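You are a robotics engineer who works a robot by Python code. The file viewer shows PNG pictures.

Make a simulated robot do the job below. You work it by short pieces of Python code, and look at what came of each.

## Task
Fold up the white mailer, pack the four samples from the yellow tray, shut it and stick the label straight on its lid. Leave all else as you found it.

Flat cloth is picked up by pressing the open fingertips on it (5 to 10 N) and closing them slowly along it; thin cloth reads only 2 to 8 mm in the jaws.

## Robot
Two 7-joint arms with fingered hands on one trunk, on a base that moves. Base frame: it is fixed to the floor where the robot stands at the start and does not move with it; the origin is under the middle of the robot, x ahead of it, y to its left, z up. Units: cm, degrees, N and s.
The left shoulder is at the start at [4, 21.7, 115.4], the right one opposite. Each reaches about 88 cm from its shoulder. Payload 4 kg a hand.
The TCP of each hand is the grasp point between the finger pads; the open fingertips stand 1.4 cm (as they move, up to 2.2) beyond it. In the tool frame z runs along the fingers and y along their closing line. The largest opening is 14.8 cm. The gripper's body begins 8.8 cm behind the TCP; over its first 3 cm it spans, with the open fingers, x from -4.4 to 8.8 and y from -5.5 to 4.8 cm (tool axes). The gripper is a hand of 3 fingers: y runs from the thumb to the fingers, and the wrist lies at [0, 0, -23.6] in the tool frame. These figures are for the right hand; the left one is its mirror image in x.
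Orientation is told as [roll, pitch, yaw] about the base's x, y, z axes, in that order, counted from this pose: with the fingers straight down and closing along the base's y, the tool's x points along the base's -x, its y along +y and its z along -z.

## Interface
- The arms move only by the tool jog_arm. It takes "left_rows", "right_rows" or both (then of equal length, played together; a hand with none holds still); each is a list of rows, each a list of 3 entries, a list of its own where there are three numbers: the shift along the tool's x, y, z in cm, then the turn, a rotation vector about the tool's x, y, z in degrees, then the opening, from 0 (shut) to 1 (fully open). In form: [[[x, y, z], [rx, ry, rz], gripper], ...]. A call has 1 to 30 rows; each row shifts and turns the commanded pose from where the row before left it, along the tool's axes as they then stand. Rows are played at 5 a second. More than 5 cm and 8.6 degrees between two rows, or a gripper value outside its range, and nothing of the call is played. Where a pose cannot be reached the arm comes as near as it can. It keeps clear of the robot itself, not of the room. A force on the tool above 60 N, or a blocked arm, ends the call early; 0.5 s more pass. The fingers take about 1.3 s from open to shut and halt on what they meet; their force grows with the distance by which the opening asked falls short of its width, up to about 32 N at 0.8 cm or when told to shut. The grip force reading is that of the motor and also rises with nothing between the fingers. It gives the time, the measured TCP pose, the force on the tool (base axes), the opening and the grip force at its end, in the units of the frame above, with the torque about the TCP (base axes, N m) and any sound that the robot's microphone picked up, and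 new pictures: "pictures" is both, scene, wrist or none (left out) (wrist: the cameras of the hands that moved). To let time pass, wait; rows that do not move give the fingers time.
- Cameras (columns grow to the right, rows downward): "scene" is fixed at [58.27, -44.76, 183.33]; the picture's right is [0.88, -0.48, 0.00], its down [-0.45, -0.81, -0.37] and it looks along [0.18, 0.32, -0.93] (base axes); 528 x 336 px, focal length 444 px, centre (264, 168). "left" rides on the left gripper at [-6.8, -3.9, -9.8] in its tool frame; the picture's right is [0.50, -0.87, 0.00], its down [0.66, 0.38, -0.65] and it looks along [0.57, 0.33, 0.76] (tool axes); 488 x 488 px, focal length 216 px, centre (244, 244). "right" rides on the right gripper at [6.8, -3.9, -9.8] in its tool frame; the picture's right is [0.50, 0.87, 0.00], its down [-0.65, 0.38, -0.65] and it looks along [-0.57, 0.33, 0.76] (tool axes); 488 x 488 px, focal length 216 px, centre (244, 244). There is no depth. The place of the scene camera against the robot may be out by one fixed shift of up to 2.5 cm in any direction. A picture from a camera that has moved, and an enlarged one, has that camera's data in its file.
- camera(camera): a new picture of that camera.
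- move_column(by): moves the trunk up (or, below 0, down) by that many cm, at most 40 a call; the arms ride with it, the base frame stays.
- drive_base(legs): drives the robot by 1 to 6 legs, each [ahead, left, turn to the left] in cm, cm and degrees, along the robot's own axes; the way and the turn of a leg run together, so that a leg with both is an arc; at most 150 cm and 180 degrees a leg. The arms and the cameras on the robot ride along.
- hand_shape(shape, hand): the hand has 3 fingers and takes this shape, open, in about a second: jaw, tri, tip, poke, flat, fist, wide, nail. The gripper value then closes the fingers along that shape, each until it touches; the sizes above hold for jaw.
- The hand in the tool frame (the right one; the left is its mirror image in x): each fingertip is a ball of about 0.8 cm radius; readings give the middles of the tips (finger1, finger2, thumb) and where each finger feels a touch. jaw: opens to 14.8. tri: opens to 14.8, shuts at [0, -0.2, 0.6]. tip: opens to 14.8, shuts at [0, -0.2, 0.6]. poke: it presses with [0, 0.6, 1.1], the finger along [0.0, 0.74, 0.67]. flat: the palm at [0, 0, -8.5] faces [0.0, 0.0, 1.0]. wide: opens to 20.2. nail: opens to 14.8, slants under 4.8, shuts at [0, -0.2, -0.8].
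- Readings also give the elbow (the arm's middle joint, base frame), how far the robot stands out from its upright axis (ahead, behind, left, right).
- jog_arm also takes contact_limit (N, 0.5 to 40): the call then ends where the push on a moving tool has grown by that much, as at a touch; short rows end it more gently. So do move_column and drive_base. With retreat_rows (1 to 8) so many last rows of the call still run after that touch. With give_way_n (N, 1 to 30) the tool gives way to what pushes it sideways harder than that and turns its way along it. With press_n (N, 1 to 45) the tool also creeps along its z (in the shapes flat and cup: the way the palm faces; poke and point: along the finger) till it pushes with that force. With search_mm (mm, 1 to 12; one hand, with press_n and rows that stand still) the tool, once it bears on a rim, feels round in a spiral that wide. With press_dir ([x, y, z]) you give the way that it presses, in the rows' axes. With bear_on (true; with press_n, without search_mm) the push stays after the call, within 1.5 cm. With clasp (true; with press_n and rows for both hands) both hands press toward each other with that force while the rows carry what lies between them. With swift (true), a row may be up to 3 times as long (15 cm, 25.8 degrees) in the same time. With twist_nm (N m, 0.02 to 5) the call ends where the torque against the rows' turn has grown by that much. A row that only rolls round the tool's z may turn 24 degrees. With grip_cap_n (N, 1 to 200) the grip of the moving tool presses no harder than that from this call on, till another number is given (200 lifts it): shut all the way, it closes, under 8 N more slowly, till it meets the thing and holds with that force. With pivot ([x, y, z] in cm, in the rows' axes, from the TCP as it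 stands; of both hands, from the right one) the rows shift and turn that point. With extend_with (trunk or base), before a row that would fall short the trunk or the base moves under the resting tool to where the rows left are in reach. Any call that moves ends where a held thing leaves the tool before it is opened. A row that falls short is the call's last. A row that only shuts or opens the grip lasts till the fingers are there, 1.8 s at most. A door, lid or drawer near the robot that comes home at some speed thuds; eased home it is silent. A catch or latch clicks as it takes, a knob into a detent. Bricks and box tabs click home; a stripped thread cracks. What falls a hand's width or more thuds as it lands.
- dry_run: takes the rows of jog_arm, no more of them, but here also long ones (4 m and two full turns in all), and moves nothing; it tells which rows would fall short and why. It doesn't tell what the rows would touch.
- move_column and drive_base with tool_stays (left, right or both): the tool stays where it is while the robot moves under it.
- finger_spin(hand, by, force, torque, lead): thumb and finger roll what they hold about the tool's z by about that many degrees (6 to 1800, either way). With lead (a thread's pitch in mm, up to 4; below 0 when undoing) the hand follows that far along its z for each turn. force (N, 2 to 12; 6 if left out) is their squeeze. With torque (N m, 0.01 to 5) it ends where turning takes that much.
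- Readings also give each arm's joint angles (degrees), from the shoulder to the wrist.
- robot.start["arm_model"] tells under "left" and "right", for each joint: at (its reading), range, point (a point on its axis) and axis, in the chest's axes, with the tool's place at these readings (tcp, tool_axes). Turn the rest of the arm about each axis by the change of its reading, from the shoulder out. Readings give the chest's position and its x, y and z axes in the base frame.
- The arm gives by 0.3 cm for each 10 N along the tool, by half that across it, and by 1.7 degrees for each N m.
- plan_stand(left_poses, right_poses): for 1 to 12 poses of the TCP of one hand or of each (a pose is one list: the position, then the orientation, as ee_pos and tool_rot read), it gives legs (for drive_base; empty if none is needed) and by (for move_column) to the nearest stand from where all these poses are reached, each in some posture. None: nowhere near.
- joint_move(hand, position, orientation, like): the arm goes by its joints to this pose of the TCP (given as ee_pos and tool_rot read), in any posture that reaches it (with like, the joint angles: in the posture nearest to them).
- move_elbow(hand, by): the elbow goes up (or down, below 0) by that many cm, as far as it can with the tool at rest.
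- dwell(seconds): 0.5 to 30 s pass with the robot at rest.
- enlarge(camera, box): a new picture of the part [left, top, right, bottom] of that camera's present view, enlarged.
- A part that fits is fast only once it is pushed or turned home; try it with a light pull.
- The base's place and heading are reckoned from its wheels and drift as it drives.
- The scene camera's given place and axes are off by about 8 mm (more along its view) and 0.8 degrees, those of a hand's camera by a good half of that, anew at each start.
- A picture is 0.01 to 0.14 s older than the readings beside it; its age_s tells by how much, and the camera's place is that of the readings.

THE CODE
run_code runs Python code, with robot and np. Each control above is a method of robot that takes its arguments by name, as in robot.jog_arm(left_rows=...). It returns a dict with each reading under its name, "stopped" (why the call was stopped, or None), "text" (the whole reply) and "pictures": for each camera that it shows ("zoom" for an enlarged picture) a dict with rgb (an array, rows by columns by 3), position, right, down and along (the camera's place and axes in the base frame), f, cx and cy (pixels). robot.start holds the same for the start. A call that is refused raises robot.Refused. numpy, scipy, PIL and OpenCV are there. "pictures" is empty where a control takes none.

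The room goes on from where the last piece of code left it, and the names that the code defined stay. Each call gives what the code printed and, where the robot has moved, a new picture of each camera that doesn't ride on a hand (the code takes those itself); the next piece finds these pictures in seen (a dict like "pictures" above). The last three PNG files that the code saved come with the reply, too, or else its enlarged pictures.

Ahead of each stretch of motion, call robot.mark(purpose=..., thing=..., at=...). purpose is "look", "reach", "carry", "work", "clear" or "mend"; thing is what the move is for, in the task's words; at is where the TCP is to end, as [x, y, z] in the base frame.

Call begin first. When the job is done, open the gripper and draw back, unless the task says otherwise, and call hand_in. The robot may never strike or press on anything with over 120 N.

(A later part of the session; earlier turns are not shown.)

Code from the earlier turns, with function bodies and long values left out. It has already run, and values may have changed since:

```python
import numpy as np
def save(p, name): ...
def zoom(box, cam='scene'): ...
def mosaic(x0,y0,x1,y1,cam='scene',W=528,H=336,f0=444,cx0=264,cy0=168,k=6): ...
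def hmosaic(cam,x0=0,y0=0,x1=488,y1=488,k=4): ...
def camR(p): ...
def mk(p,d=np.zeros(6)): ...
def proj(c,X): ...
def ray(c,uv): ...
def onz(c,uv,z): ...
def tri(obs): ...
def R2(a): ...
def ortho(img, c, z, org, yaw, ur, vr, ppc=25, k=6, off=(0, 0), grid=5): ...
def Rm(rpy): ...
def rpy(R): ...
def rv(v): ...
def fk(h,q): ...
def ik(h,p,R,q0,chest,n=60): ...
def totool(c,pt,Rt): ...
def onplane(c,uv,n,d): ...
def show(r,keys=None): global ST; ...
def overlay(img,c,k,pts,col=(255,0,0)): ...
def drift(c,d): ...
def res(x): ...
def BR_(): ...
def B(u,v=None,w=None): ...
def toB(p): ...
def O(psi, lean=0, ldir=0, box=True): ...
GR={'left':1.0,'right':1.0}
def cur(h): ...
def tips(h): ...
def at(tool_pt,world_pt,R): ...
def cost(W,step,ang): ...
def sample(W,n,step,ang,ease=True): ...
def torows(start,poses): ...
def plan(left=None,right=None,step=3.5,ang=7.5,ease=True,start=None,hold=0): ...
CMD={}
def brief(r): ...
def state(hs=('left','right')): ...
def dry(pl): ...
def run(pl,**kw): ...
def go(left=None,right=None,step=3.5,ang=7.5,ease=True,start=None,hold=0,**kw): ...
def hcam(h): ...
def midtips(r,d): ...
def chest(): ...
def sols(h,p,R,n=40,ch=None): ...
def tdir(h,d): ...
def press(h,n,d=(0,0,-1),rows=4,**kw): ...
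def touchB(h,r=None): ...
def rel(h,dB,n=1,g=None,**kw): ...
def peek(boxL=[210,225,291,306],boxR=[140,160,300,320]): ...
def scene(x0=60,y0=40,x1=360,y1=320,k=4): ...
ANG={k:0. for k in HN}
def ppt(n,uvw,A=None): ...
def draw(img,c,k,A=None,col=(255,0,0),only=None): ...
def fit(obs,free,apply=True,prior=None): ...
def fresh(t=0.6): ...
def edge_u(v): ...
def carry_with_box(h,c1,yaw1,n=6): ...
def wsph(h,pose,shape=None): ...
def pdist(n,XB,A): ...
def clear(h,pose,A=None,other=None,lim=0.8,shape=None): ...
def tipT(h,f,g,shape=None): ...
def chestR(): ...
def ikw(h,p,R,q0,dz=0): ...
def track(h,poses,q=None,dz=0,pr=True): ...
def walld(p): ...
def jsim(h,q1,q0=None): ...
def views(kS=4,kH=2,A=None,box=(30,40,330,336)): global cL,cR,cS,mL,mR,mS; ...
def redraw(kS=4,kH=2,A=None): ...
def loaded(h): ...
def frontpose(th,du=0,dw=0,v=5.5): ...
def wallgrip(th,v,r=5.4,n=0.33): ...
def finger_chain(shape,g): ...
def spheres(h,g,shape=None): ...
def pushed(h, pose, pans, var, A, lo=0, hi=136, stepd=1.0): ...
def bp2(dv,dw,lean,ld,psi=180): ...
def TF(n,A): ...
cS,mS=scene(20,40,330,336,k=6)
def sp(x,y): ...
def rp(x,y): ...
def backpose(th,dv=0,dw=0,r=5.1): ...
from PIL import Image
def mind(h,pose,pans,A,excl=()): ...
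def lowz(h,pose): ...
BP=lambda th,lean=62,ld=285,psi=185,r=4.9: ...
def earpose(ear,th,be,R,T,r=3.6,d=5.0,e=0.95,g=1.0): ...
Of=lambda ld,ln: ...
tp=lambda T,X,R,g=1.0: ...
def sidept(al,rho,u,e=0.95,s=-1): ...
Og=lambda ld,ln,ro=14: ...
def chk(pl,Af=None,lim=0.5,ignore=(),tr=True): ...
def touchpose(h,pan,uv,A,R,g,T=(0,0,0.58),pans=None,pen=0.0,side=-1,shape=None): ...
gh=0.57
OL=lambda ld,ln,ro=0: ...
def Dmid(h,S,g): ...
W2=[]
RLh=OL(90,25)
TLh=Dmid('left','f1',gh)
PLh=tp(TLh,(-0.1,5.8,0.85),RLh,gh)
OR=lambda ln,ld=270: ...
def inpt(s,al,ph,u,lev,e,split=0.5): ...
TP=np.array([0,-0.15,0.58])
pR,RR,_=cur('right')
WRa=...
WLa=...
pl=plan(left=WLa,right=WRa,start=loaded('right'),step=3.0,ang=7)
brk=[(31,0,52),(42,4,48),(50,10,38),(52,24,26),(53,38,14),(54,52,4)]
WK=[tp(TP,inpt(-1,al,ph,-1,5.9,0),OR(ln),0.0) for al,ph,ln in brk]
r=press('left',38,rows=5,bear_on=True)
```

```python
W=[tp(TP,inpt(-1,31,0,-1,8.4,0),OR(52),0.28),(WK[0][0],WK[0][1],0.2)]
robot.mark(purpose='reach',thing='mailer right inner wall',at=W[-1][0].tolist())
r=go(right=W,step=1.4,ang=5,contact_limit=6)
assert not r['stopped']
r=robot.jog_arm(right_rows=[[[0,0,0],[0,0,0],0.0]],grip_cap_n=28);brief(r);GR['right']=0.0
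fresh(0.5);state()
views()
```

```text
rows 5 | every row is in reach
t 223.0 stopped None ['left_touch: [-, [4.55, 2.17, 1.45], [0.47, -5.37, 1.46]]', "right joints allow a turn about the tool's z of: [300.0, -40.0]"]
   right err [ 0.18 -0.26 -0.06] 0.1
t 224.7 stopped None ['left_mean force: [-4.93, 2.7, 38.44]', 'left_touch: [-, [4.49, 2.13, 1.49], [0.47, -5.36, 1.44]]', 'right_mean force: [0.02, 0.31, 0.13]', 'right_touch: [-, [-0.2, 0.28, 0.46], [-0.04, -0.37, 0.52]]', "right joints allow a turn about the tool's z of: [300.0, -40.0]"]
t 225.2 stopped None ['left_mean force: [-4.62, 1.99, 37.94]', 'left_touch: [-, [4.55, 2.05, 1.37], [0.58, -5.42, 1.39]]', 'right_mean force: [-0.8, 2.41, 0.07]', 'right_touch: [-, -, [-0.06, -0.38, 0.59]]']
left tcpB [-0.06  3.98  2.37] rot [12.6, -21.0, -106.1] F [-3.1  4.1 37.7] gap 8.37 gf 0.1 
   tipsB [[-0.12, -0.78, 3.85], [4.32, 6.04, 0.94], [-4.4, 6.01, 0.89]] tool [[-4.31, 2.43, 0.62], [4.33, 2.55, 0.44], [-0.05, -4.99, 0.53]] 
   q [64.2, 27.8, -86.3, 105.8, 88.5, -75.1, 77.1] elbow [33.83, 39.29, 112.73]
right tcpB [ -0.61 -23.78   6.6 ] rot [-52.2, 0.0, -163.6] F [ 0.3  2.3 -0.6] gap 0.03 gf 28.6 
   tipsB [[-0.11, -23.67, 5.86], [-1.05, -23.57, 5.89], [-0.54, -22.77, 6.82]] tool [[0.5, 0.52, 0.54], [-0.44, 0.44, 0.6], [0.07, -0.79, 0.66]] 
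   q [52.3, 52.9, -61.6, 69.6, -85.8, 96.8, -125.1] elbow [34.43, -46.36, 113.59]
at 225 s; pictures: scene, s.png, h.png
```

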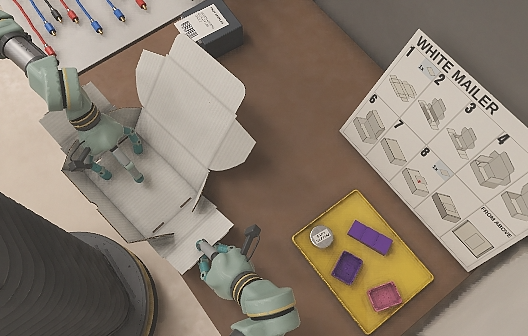

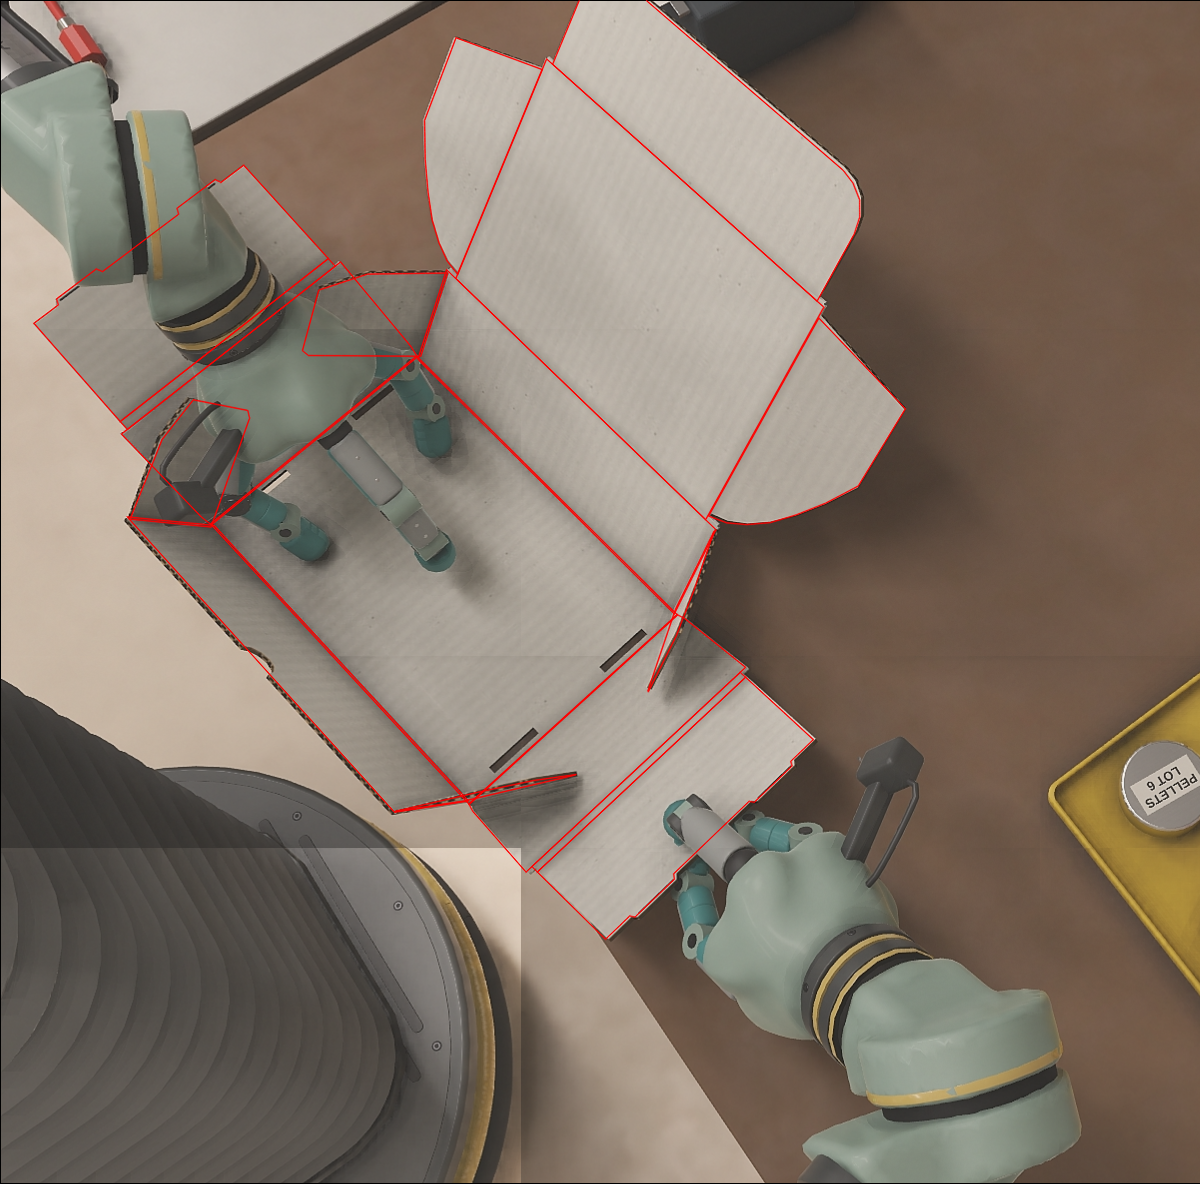

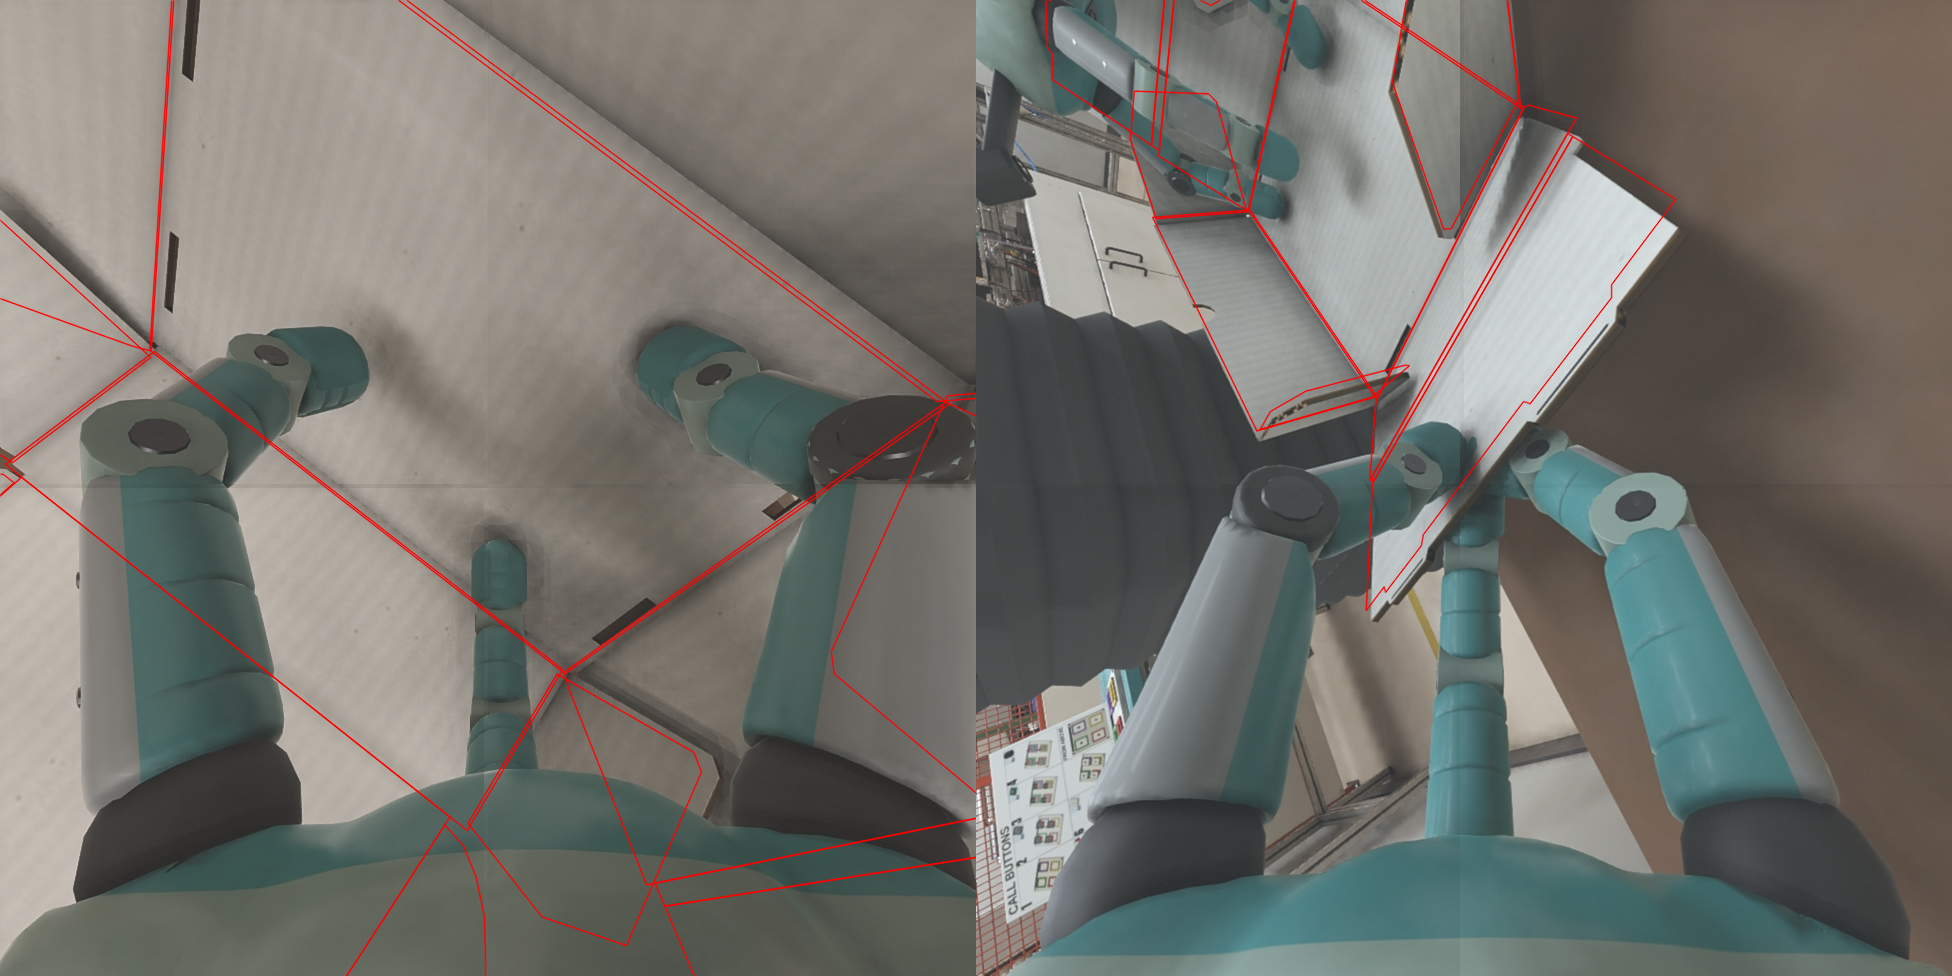

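```python
p,R,_=cur('right');X0=toB(p+R@TP);off=X0-inpt(-1,30.5,0,-1,6.05,0);print(off)
brk=[(42,5,36),(50,12,22),(52,26,12),(53,42,5),(54,58,0)]
WK=[tp(TP,inpt(-1,al,ph,-1,6.05,0)+[off[0],0,0],OR(ln),0.0) for al,ph,ln in brk]
for P,(al,ph,ln) in zip(WK,brk):print(toB(P[0]).round(1),clear('right',P,dict(outR=al,topR=ph/2,inR=ph/2,feR=68,beR=62),cur('left'),lim=0.8))
robot.mark(purpose='work',thing='mailer right inner wall',at=WK[-1][0].tolist())
r=go(right=WK,step=0.9,ang=5,contact_limit=24)
fresh(0.5);state();ANG.update(outR=54,topR=40,inR=10,feR=72,beR=66)
views()
```

```text
[ 0.38786331 -0.13814409 -0.24210128]
[ -0.6 -21.6   9.5] f12~inR -0.5o
[ -0.6 -19.6  11.2] f12~inR -0.5o
[ -0.6 -17.8  12. ] f12~inR -0.5o
[ -0.6 -15.9  12.2] f12~inR -0.5o
[ -0.6 -14.1  11.9] f12~inR -0.6o
rows 15 | every row is in reach
t 230.8 stopped None ['left_touch: [-, [4.71, 2.19, 1.57], [0.51, -5.46, 1.49]]', 'right_touch: [-, -, [-0.05, -0.32, 0.44]]', "right joints allow a turn about the tool's z of: [260.0, -120.0]"]
   right err [-0.23 -0.11  0.82] 0.8
t 231.4 stopped None ['left_mean force: [-5.55, 2.45, 37.74]', 'left_touch: [-, [4.71, 2.17, 1.49], [0.45, -5.38, 1.38]]', 'right_mean force: [0.55, -5.63, 15.29]', 'right_touch: [-, -, [0.02, -0.37, 0.53]]']
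left tcpB [-0.18  4.09  2.45] rot [13.0, -20.7, -106.3] F [-4.6  3.9 38.7] gap 8.37 gf 0.2 
   tipsB [[-0.26, -0.67, 3.92], [4.2, 6.0, 0.88], [-4.42, 6.06, 0.86]] tool [[-4.31, 2.43, 0.62], [4.27, 2.57, 0.67], [-0.03, -4.9, 0.63]] 
   q [63.9, 27.7, -86.3, 105.7, 87.9, -75.0, 77.0] elbow [33.83, 39.69, 112.58]
right tcpB [ -0.84 -14.15  12.74] rot [0.8, 0.3, -163.8] F [-1.2 -5.7 14.7] gap 0.11 gf 27.9 
   tipsB [[-0.37, -14.73, 12.3], [-1.24, -14.81, 12.23], [-0.79, -13.36, 12.26]] tool [[0.47, 0.57, 0.45], [-0.4, 0.65, 0.52], [0.04, -0.8, 0.47]] 
   q [79.0, 39.3, -83.1, 108.4, -136.3, 114.0, -68.0] elbow [43.08, -38.31, 121.81]
at 231 s; pictures: scene, s.png, h.png
```

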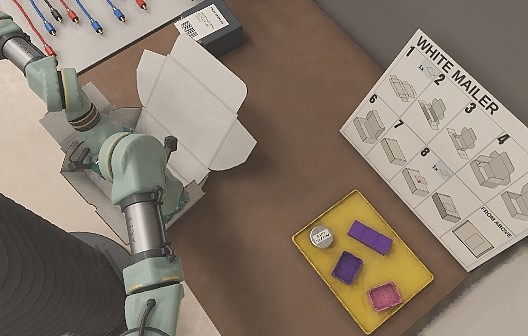

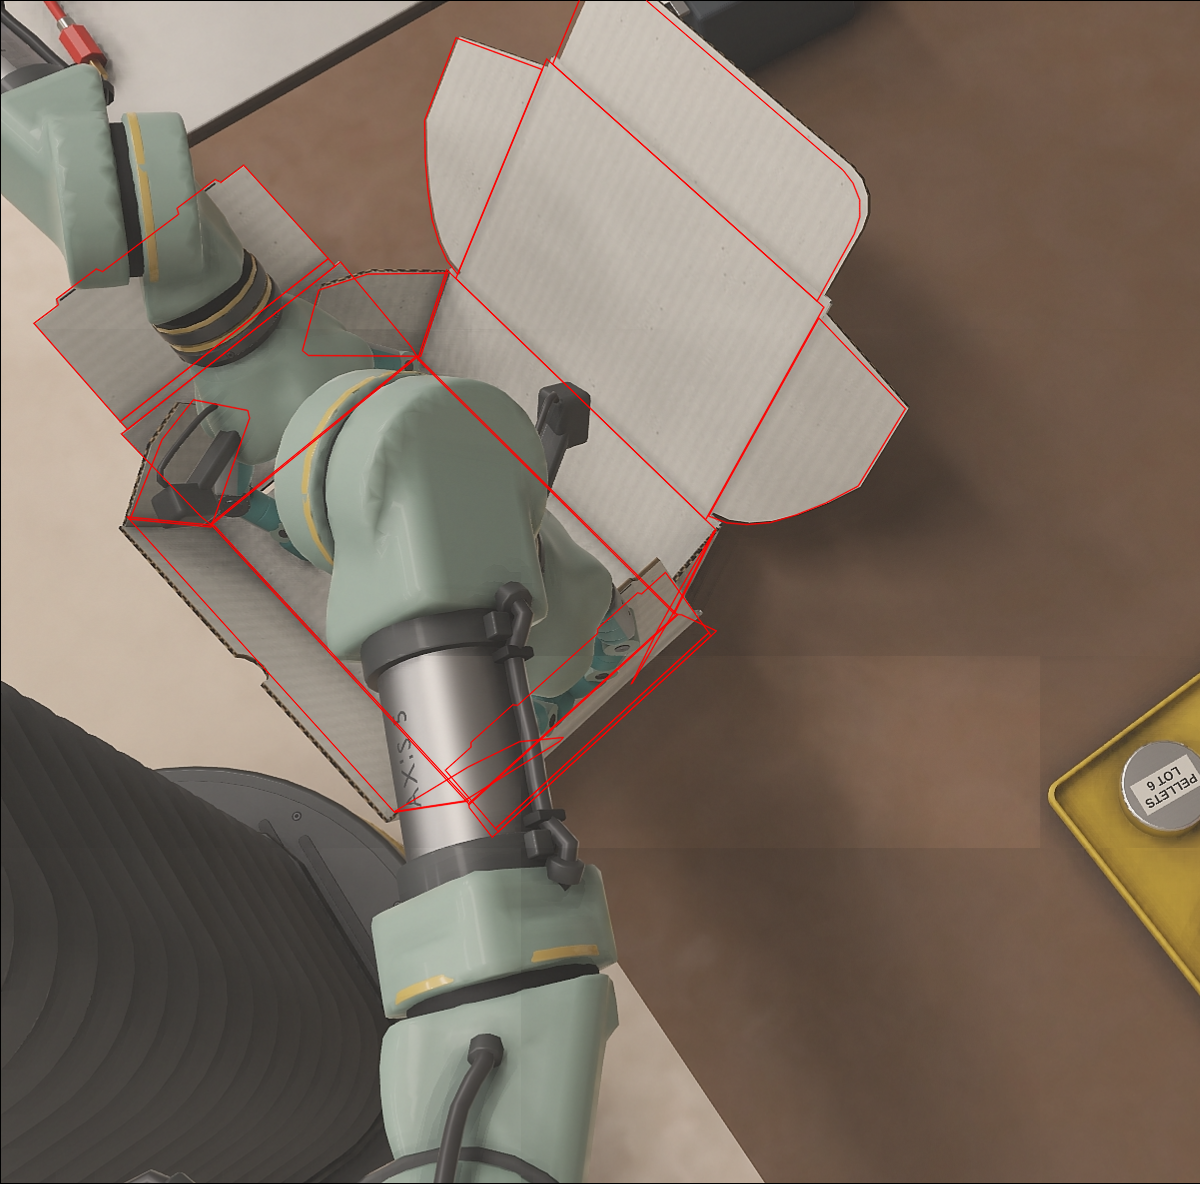

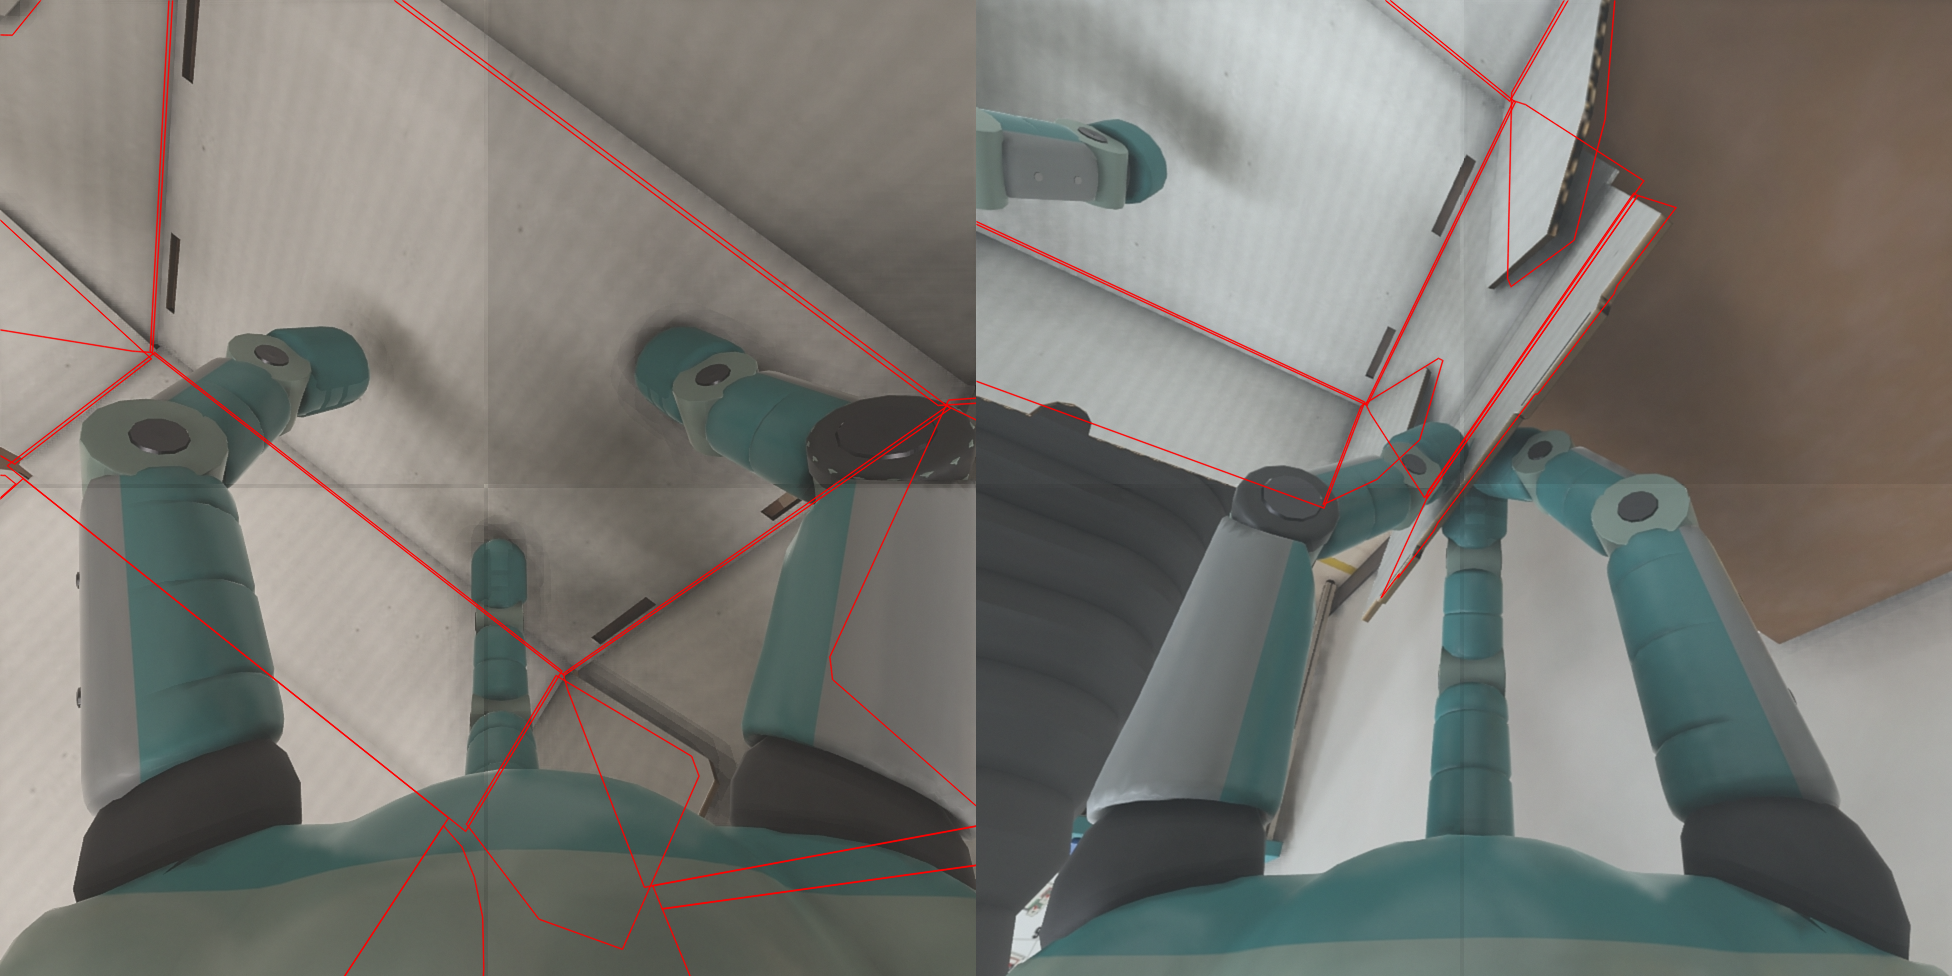

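```python
z=robot.enlarge(camera='right',box=[270,60,370,160])['pictures']['zoom']['rgb']
Image.fromarray(z).resize((1000,1000),Image.LANCZOS).save('a.png')
c1,m1=scene(175,165,225,215,k=6);Image.fromarray(np.asarray(m1)).resize((1000,1000),Image.LANCZOS).save('b.png')
fit([('inR',(7.03,-26.33),cS,(657,560),4),('outR',(7.75,-18.87),cS,(701,612),4),('front',(-14.64,11.5),cS,(121,526),4),('front',(-14.64,-11.5),cS,(389,820),4)],['outR','topR','inR','front'],prior={'topR':(18,5),'inR':(18,5)})
```

```text
{'outR': np.float64(64.6), 'topR': np.float64(17.43), 'inR': np.float64(17.45), 'front': np.float64(61.25)} res cm [0.03 0.05 0.06 0.07]
at 231 s; pictures: a.png, b.png
```

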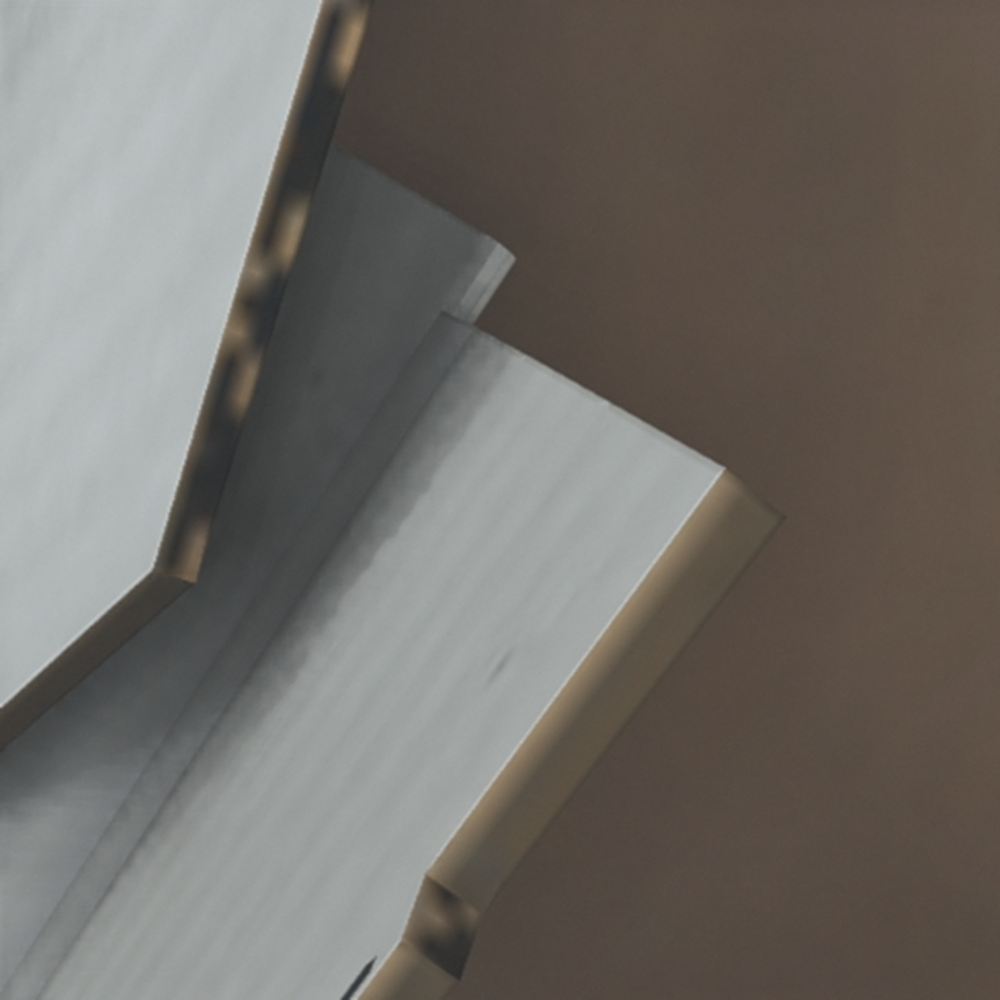

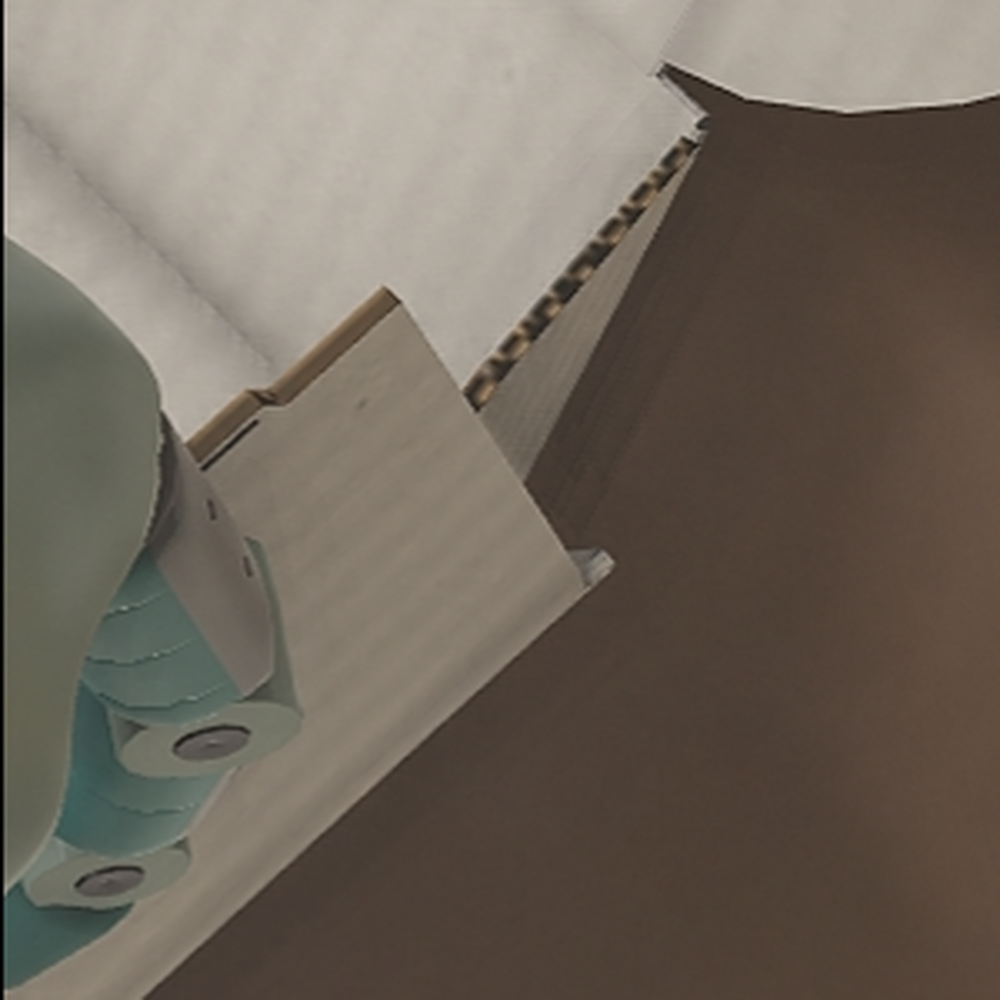

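```python
p,R,_=cur('right');X0=toB(p+R@TP);lev=np.linalg.norm((X0-ppt('outR',(X0[0],-18.87,-0.1)))[1:]);print(X0,lev,X0-inpt(-1,64.6,34.9,X0[0],lev,0))
brk=[(64,42,-12),(63,52,-20),(62,63,-27)]
WK=[tp(TP,inpt(-1,al,ph,X0[0],lev-0.15,0),OR(ln),0.0) for al,ph,ln in brk]
for P,(al,ph,ln) in zip(WK,brk):print(toB(P[0]).round(1),clear('right',P,dict(outR=al,topR=ph/2,inR=ph/2,feR=72,beR=66),cur('left'),lim=0.8))
track('right',WK)
pl=plan(right=WK,step=0.7,ang=4,start=loaded('right'));dry(pl)
```

```text
[ -0.83251374 -14.0131145   12.16248891] 5.835812233131591 [ 0.         -0.02488967  0.02741723]
[ -0.8 -13.5  12.4] f22~inR -0.5o
[ -0.8 -12.8  12.1] f12~inR -0.5o
[ -0.8 -12.   11.6] f12~inR -0.5o
[  84   33  -92  108 -143  121  -65] err 0.0 elbow [ 45 -35 124] wall 27
[  87   27  -98  106 -146  126  -63] err 0.0 elbow [ 46 -31 125] wall 30
[  88   21 -103  104 -149  130  -62] err 0.0 elbow [ 47 -28 125] wall 34
rows 9 | every row is in reach
at 231 s; pictures: scene
```

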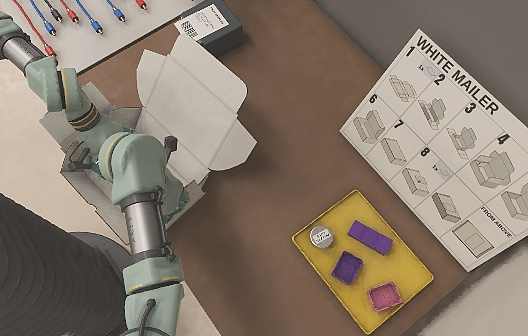

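```python
robot.mark(purpose='work',thing='mailer right inner wall',at=WK[-1][0].tolist())
r=go(right=WK,step=0.7,ang=4,start={'right':CMD['right']},contact_limit=22)
fresh(0.5);state();ANG.update(outR=62,topR=31,inR=31)
views()
z=robot.enlarge(camera='right',box=[250,40,410,200])['pictures']['zoom']['rgb']
Image.fromarray(z).resize((1000,1000),Image.LANCZOS).save('a.png')
```

```text
rows 9 | every row is in reach
t 233.8 stopped None ['left_touch: [-, [4.69, 2.14, 1.4], [0.56, -5.39, 1.34]]', 'right_touch: [-, -, [0.0, -0.36, 0.46]]', "right joints allow a turn about the tool's z of: [240.0, -130.0]"]
   right err [-0.04  0.14  0.53] 0.7
t 234.3 stopped None ['left_mean force: [-5.57, 0.98, 38.27]', 'left_touch: [-, [4.73, 2.15, 1.47], [0.53, -5.4, 1.42]]', 'right_mean force: [5.03, -0.11, 6.01]', 'right_touch: [-, -, [-0.01, -0.34, 0.53]]']
left tcpB [-0.16  4.09  2.43] rot [12.9, -21.1, -106.2] F [-4.2  2.9 38.4] gap 8.37 gf 0.1 
   tipsB [[-0.23, -0.67, 3.93], [4.2, 5.99, 0.82], [-4.45, 6.11, 0.87]] tool [[-4.31, 2.43, 0.62], [4.27, 2.57, 0.67], [0.0, -4.96, 0.58]] 
   q [64.3, 27.8, -86.3, 106.2, 88.3, -75.2, 77.5] elbow [33.98, 39.43, 112.15]
right tcpB [ -0.87 -11.81  12.1 ] rot [27.5, 0.5, -163.8] F [ 4.5 -1.   5.3] gap 0.1 gf 28.4 
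   tipsB [[-0.45, -12.49, 11.9], [-1.3, -12.5, 12.0], [-0.85, -11.45, 11.28]] tool [[0.42, 0.5, 0.5], [-0.43, 0.57, 0.41], [0.01, -0.7, 0.57]] 
   q [91.5, 20.3, -106.3, 105.6, -144.2, 126.1, -57.3] elbow [47.29, -26.91, 126.84]
at 234 s; pictures: scene, s.png, h.png, a.png
```

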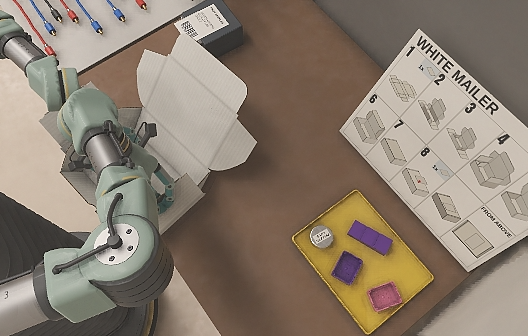

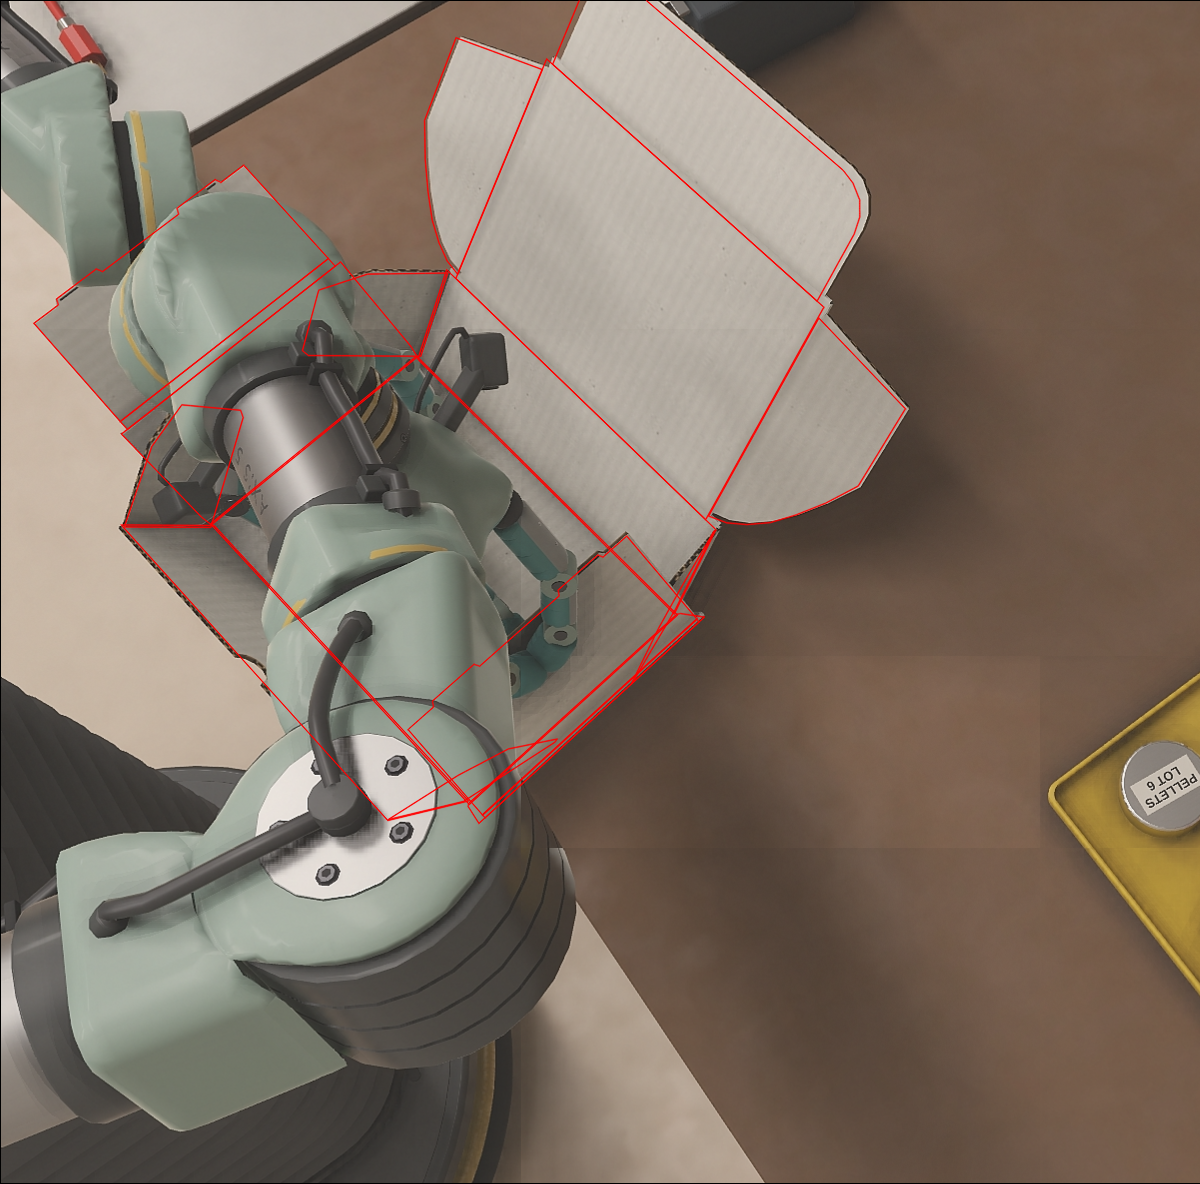

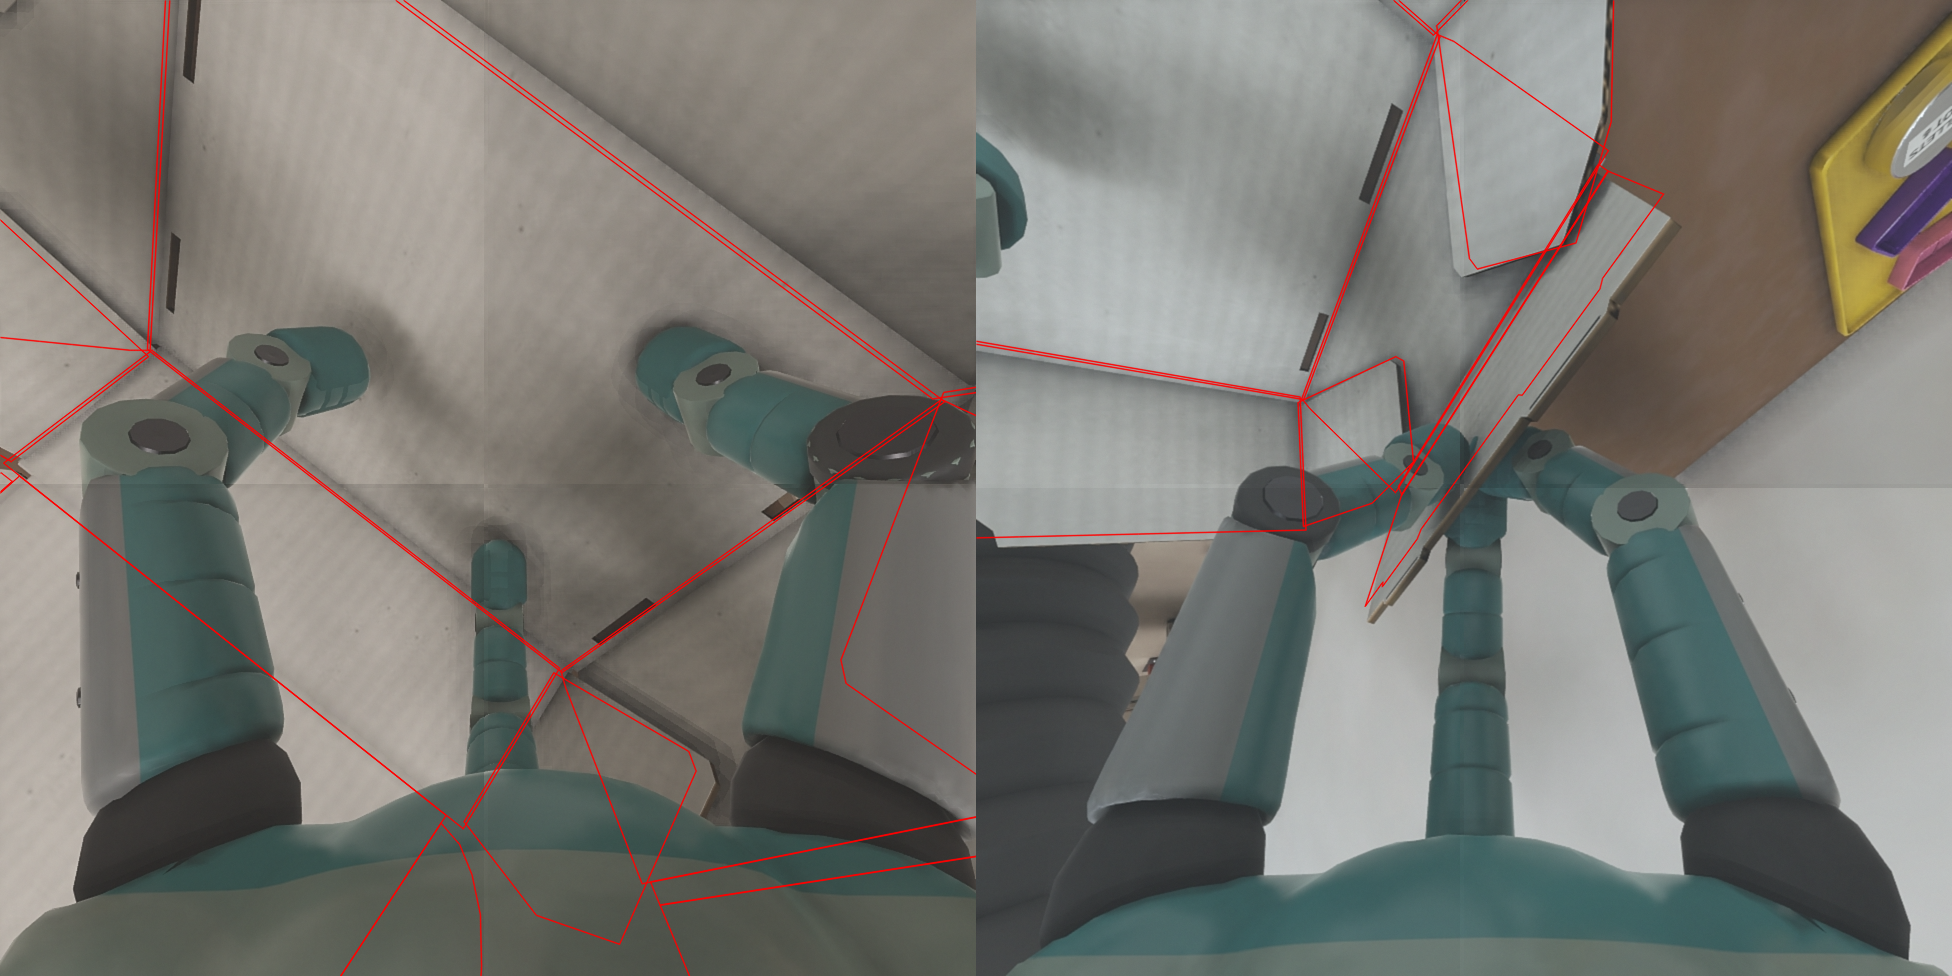

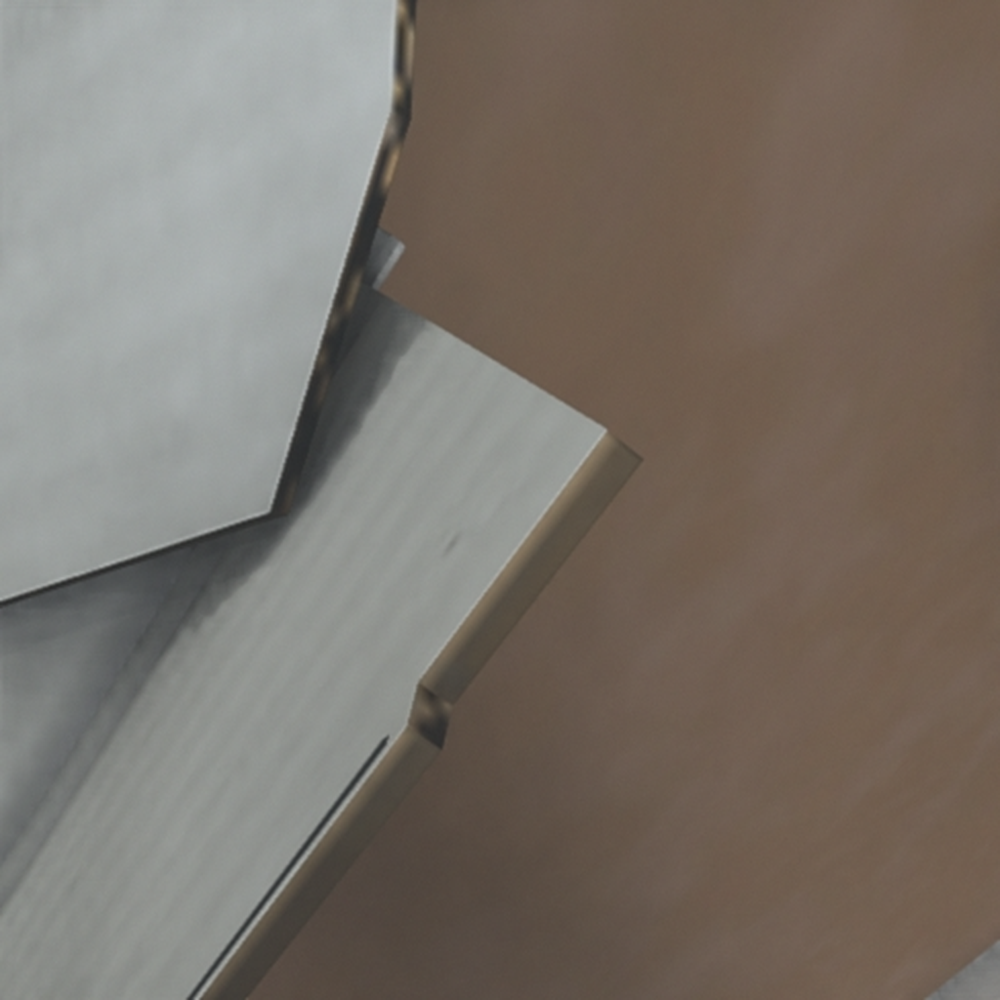

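```python
SF={'right':'th','left':'f1'}
def Spt(h,g): return tipT(h,SF[h],g,'jaw')
def Ah(s,al,ph,**k):
    c='R' if s<0 else 'L';return dict({'out'+c:al,'top'+c:ph/2,'in'+c:ph/2},**k)
U0=-1.0
WQ=[];AQ=[]
for al,ph,lev,ln,g in [(61,57,5.8,-24,0.16),(52,46,6.0,-4,0.28),(42,35,6.4,16,0.32),(37,29,8.0,27,0.34)]:
    WQ.append(tp(Dmid('right','th',g),inpt(-1,al,ph,U0,lev,0.95),OR(ln),g));AQ.append(Ah(-1,al,ph,feR=68,beR=64))
WQ+= [tp(Spt('right',0.42),(U0,-20.8,14.2),OR(42),0.42),tp(Spt('right',0.52),(U0,-23.3,11.2),OR(53),0.52)];AQ+=[AQ[-1]]*2
for P,A in zip(WQ,AQ):print(toB(P[0]).round(1),clear('right',P,A,cur('left'),lim=1.2))
track('right',WQ)
pl=plan(right=WQ,step=1.8,ang=7,start={'right':CMD['right']});dry(pl)
for P in pl['right'][1][-8:]:print(toB(P[0]).round(1),clear('right',P,AQ[-1],lim=1.2),'|',clear('right',P,Ah(-1,42,33),lim=1.2))
```

```text
[ -1.  -12.5  12. ] f22~inR -0.0o
[ -1.  -15.   12.1] f12~inR -0.0o
[ -1.  -18.2  11.6] f22~inR -0.0o
[ -1.  -20.5  12.3] f22~inR -0.0o
[ -1.  -24.   12.1] 
[ -1.  -26.5   7.9] 
[  91   24 -104  107 -143  124  -59] err 0.0 elbow [ 47 -29 126] wall 32
[  84   39  -90  109 -134  111  -65] err 0.0 elbow [ 43 -38 123] wall 23
[  74   51  -78  103 -117   97  -79] err 0.0 elbow [ 38 -45 120] wall 17
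[  69   56  -73   97 -105   93  -90] err 0.0 elbow [ 36 -47 120] wall 16
[  64   58  -69   83  -90   94 -111] err 0.0 elbow [ 34 -48 118] wall 15
[  58   55  -69   65  -81  100 -132] err 0.0 elbow [ 35 -47 115] wall 16
rows 15 | every row is in reach
[ -1.  -18.8  11.8] f22~inR -0.8i | f22~inR 0.3o
[ -1.  -20.2  12.3] f22~inR -0.3o | 
[ -1.  -21.9  12.3]  | th2~inR 0.9i
[ -1.  -23.5  12.1]  | 
[ -1.  -24.7  11.7]  | 
[ -1.  -25.7  10.3]  | 
[ -1.  -26.3   8.8]  | 
[ -1.  -26.5   7.9]  |
at 234 s; pictures: scene
```

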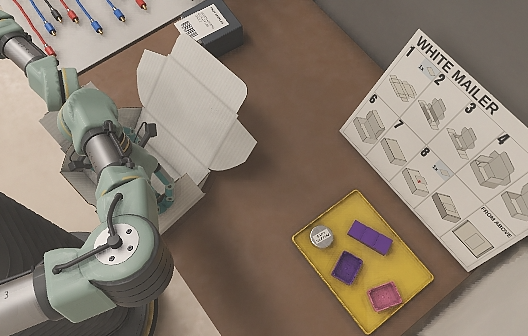

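```python
robot.mark(purpose='reach',thing='mailer right inner wall (outer face)',at=WQ[-1][0].tolist())
r=run(pl)
state();ANG.update(AQ[-1]);ANG.update(feR=58,beR=58)
views()
```

```text
t 237.7 stopped None ['left_touch: [-, [4.68, 2.12, 1.53], [0.57, -5.42, 1.43]]', "right joints allow a turn about the tool's z of: [310.0, -40.0]"]
   right err [-0.16  0.08  0.13] 0.0
left tcpB [-0.16  4.05  2.45] rot [13.0, -20.7, -106.4] F [-4.9  3.5 37.8] gap 8.39 gf 0.1 
   tipsB [[-0.25, -0.71, 3.92], [4.28, 6.1, 0.86], [-4.44, 6.1, 0.88]] tool [[-4.31, 2.43, 0.62], [4.42, 2.55, 0.62], [0.0, -4.96, 0.58]] 
   q [64.3, 27.8, -86.4, 106.2, 88.1, -75.3, 77.5] elbow [33.98, 39.43, 112.15]
right tcpB [ -1.16 -26.45   8.  ] rot [-53.0, 0.0, -163.6] F [0.1 0.8 0. ] gap 7.6 gf 0.0 
   tipsB [[2.9, -27.35, 5.73], [-5.22, -27.41, 5.84], [-1.13, -23.23, 11.31]] tool [[4.06, 2.36, 0.65], [-4.06, 2.3, 0.54], [0.03, -4.58, 0.58]] 
   q [58.1, 55.6, -69.8, 66.1, -80.0, 98.6, -130.7] elbow [34.67, -47.58, 115.76]
at 238 s; pictures: scene, s.png, h.png
```

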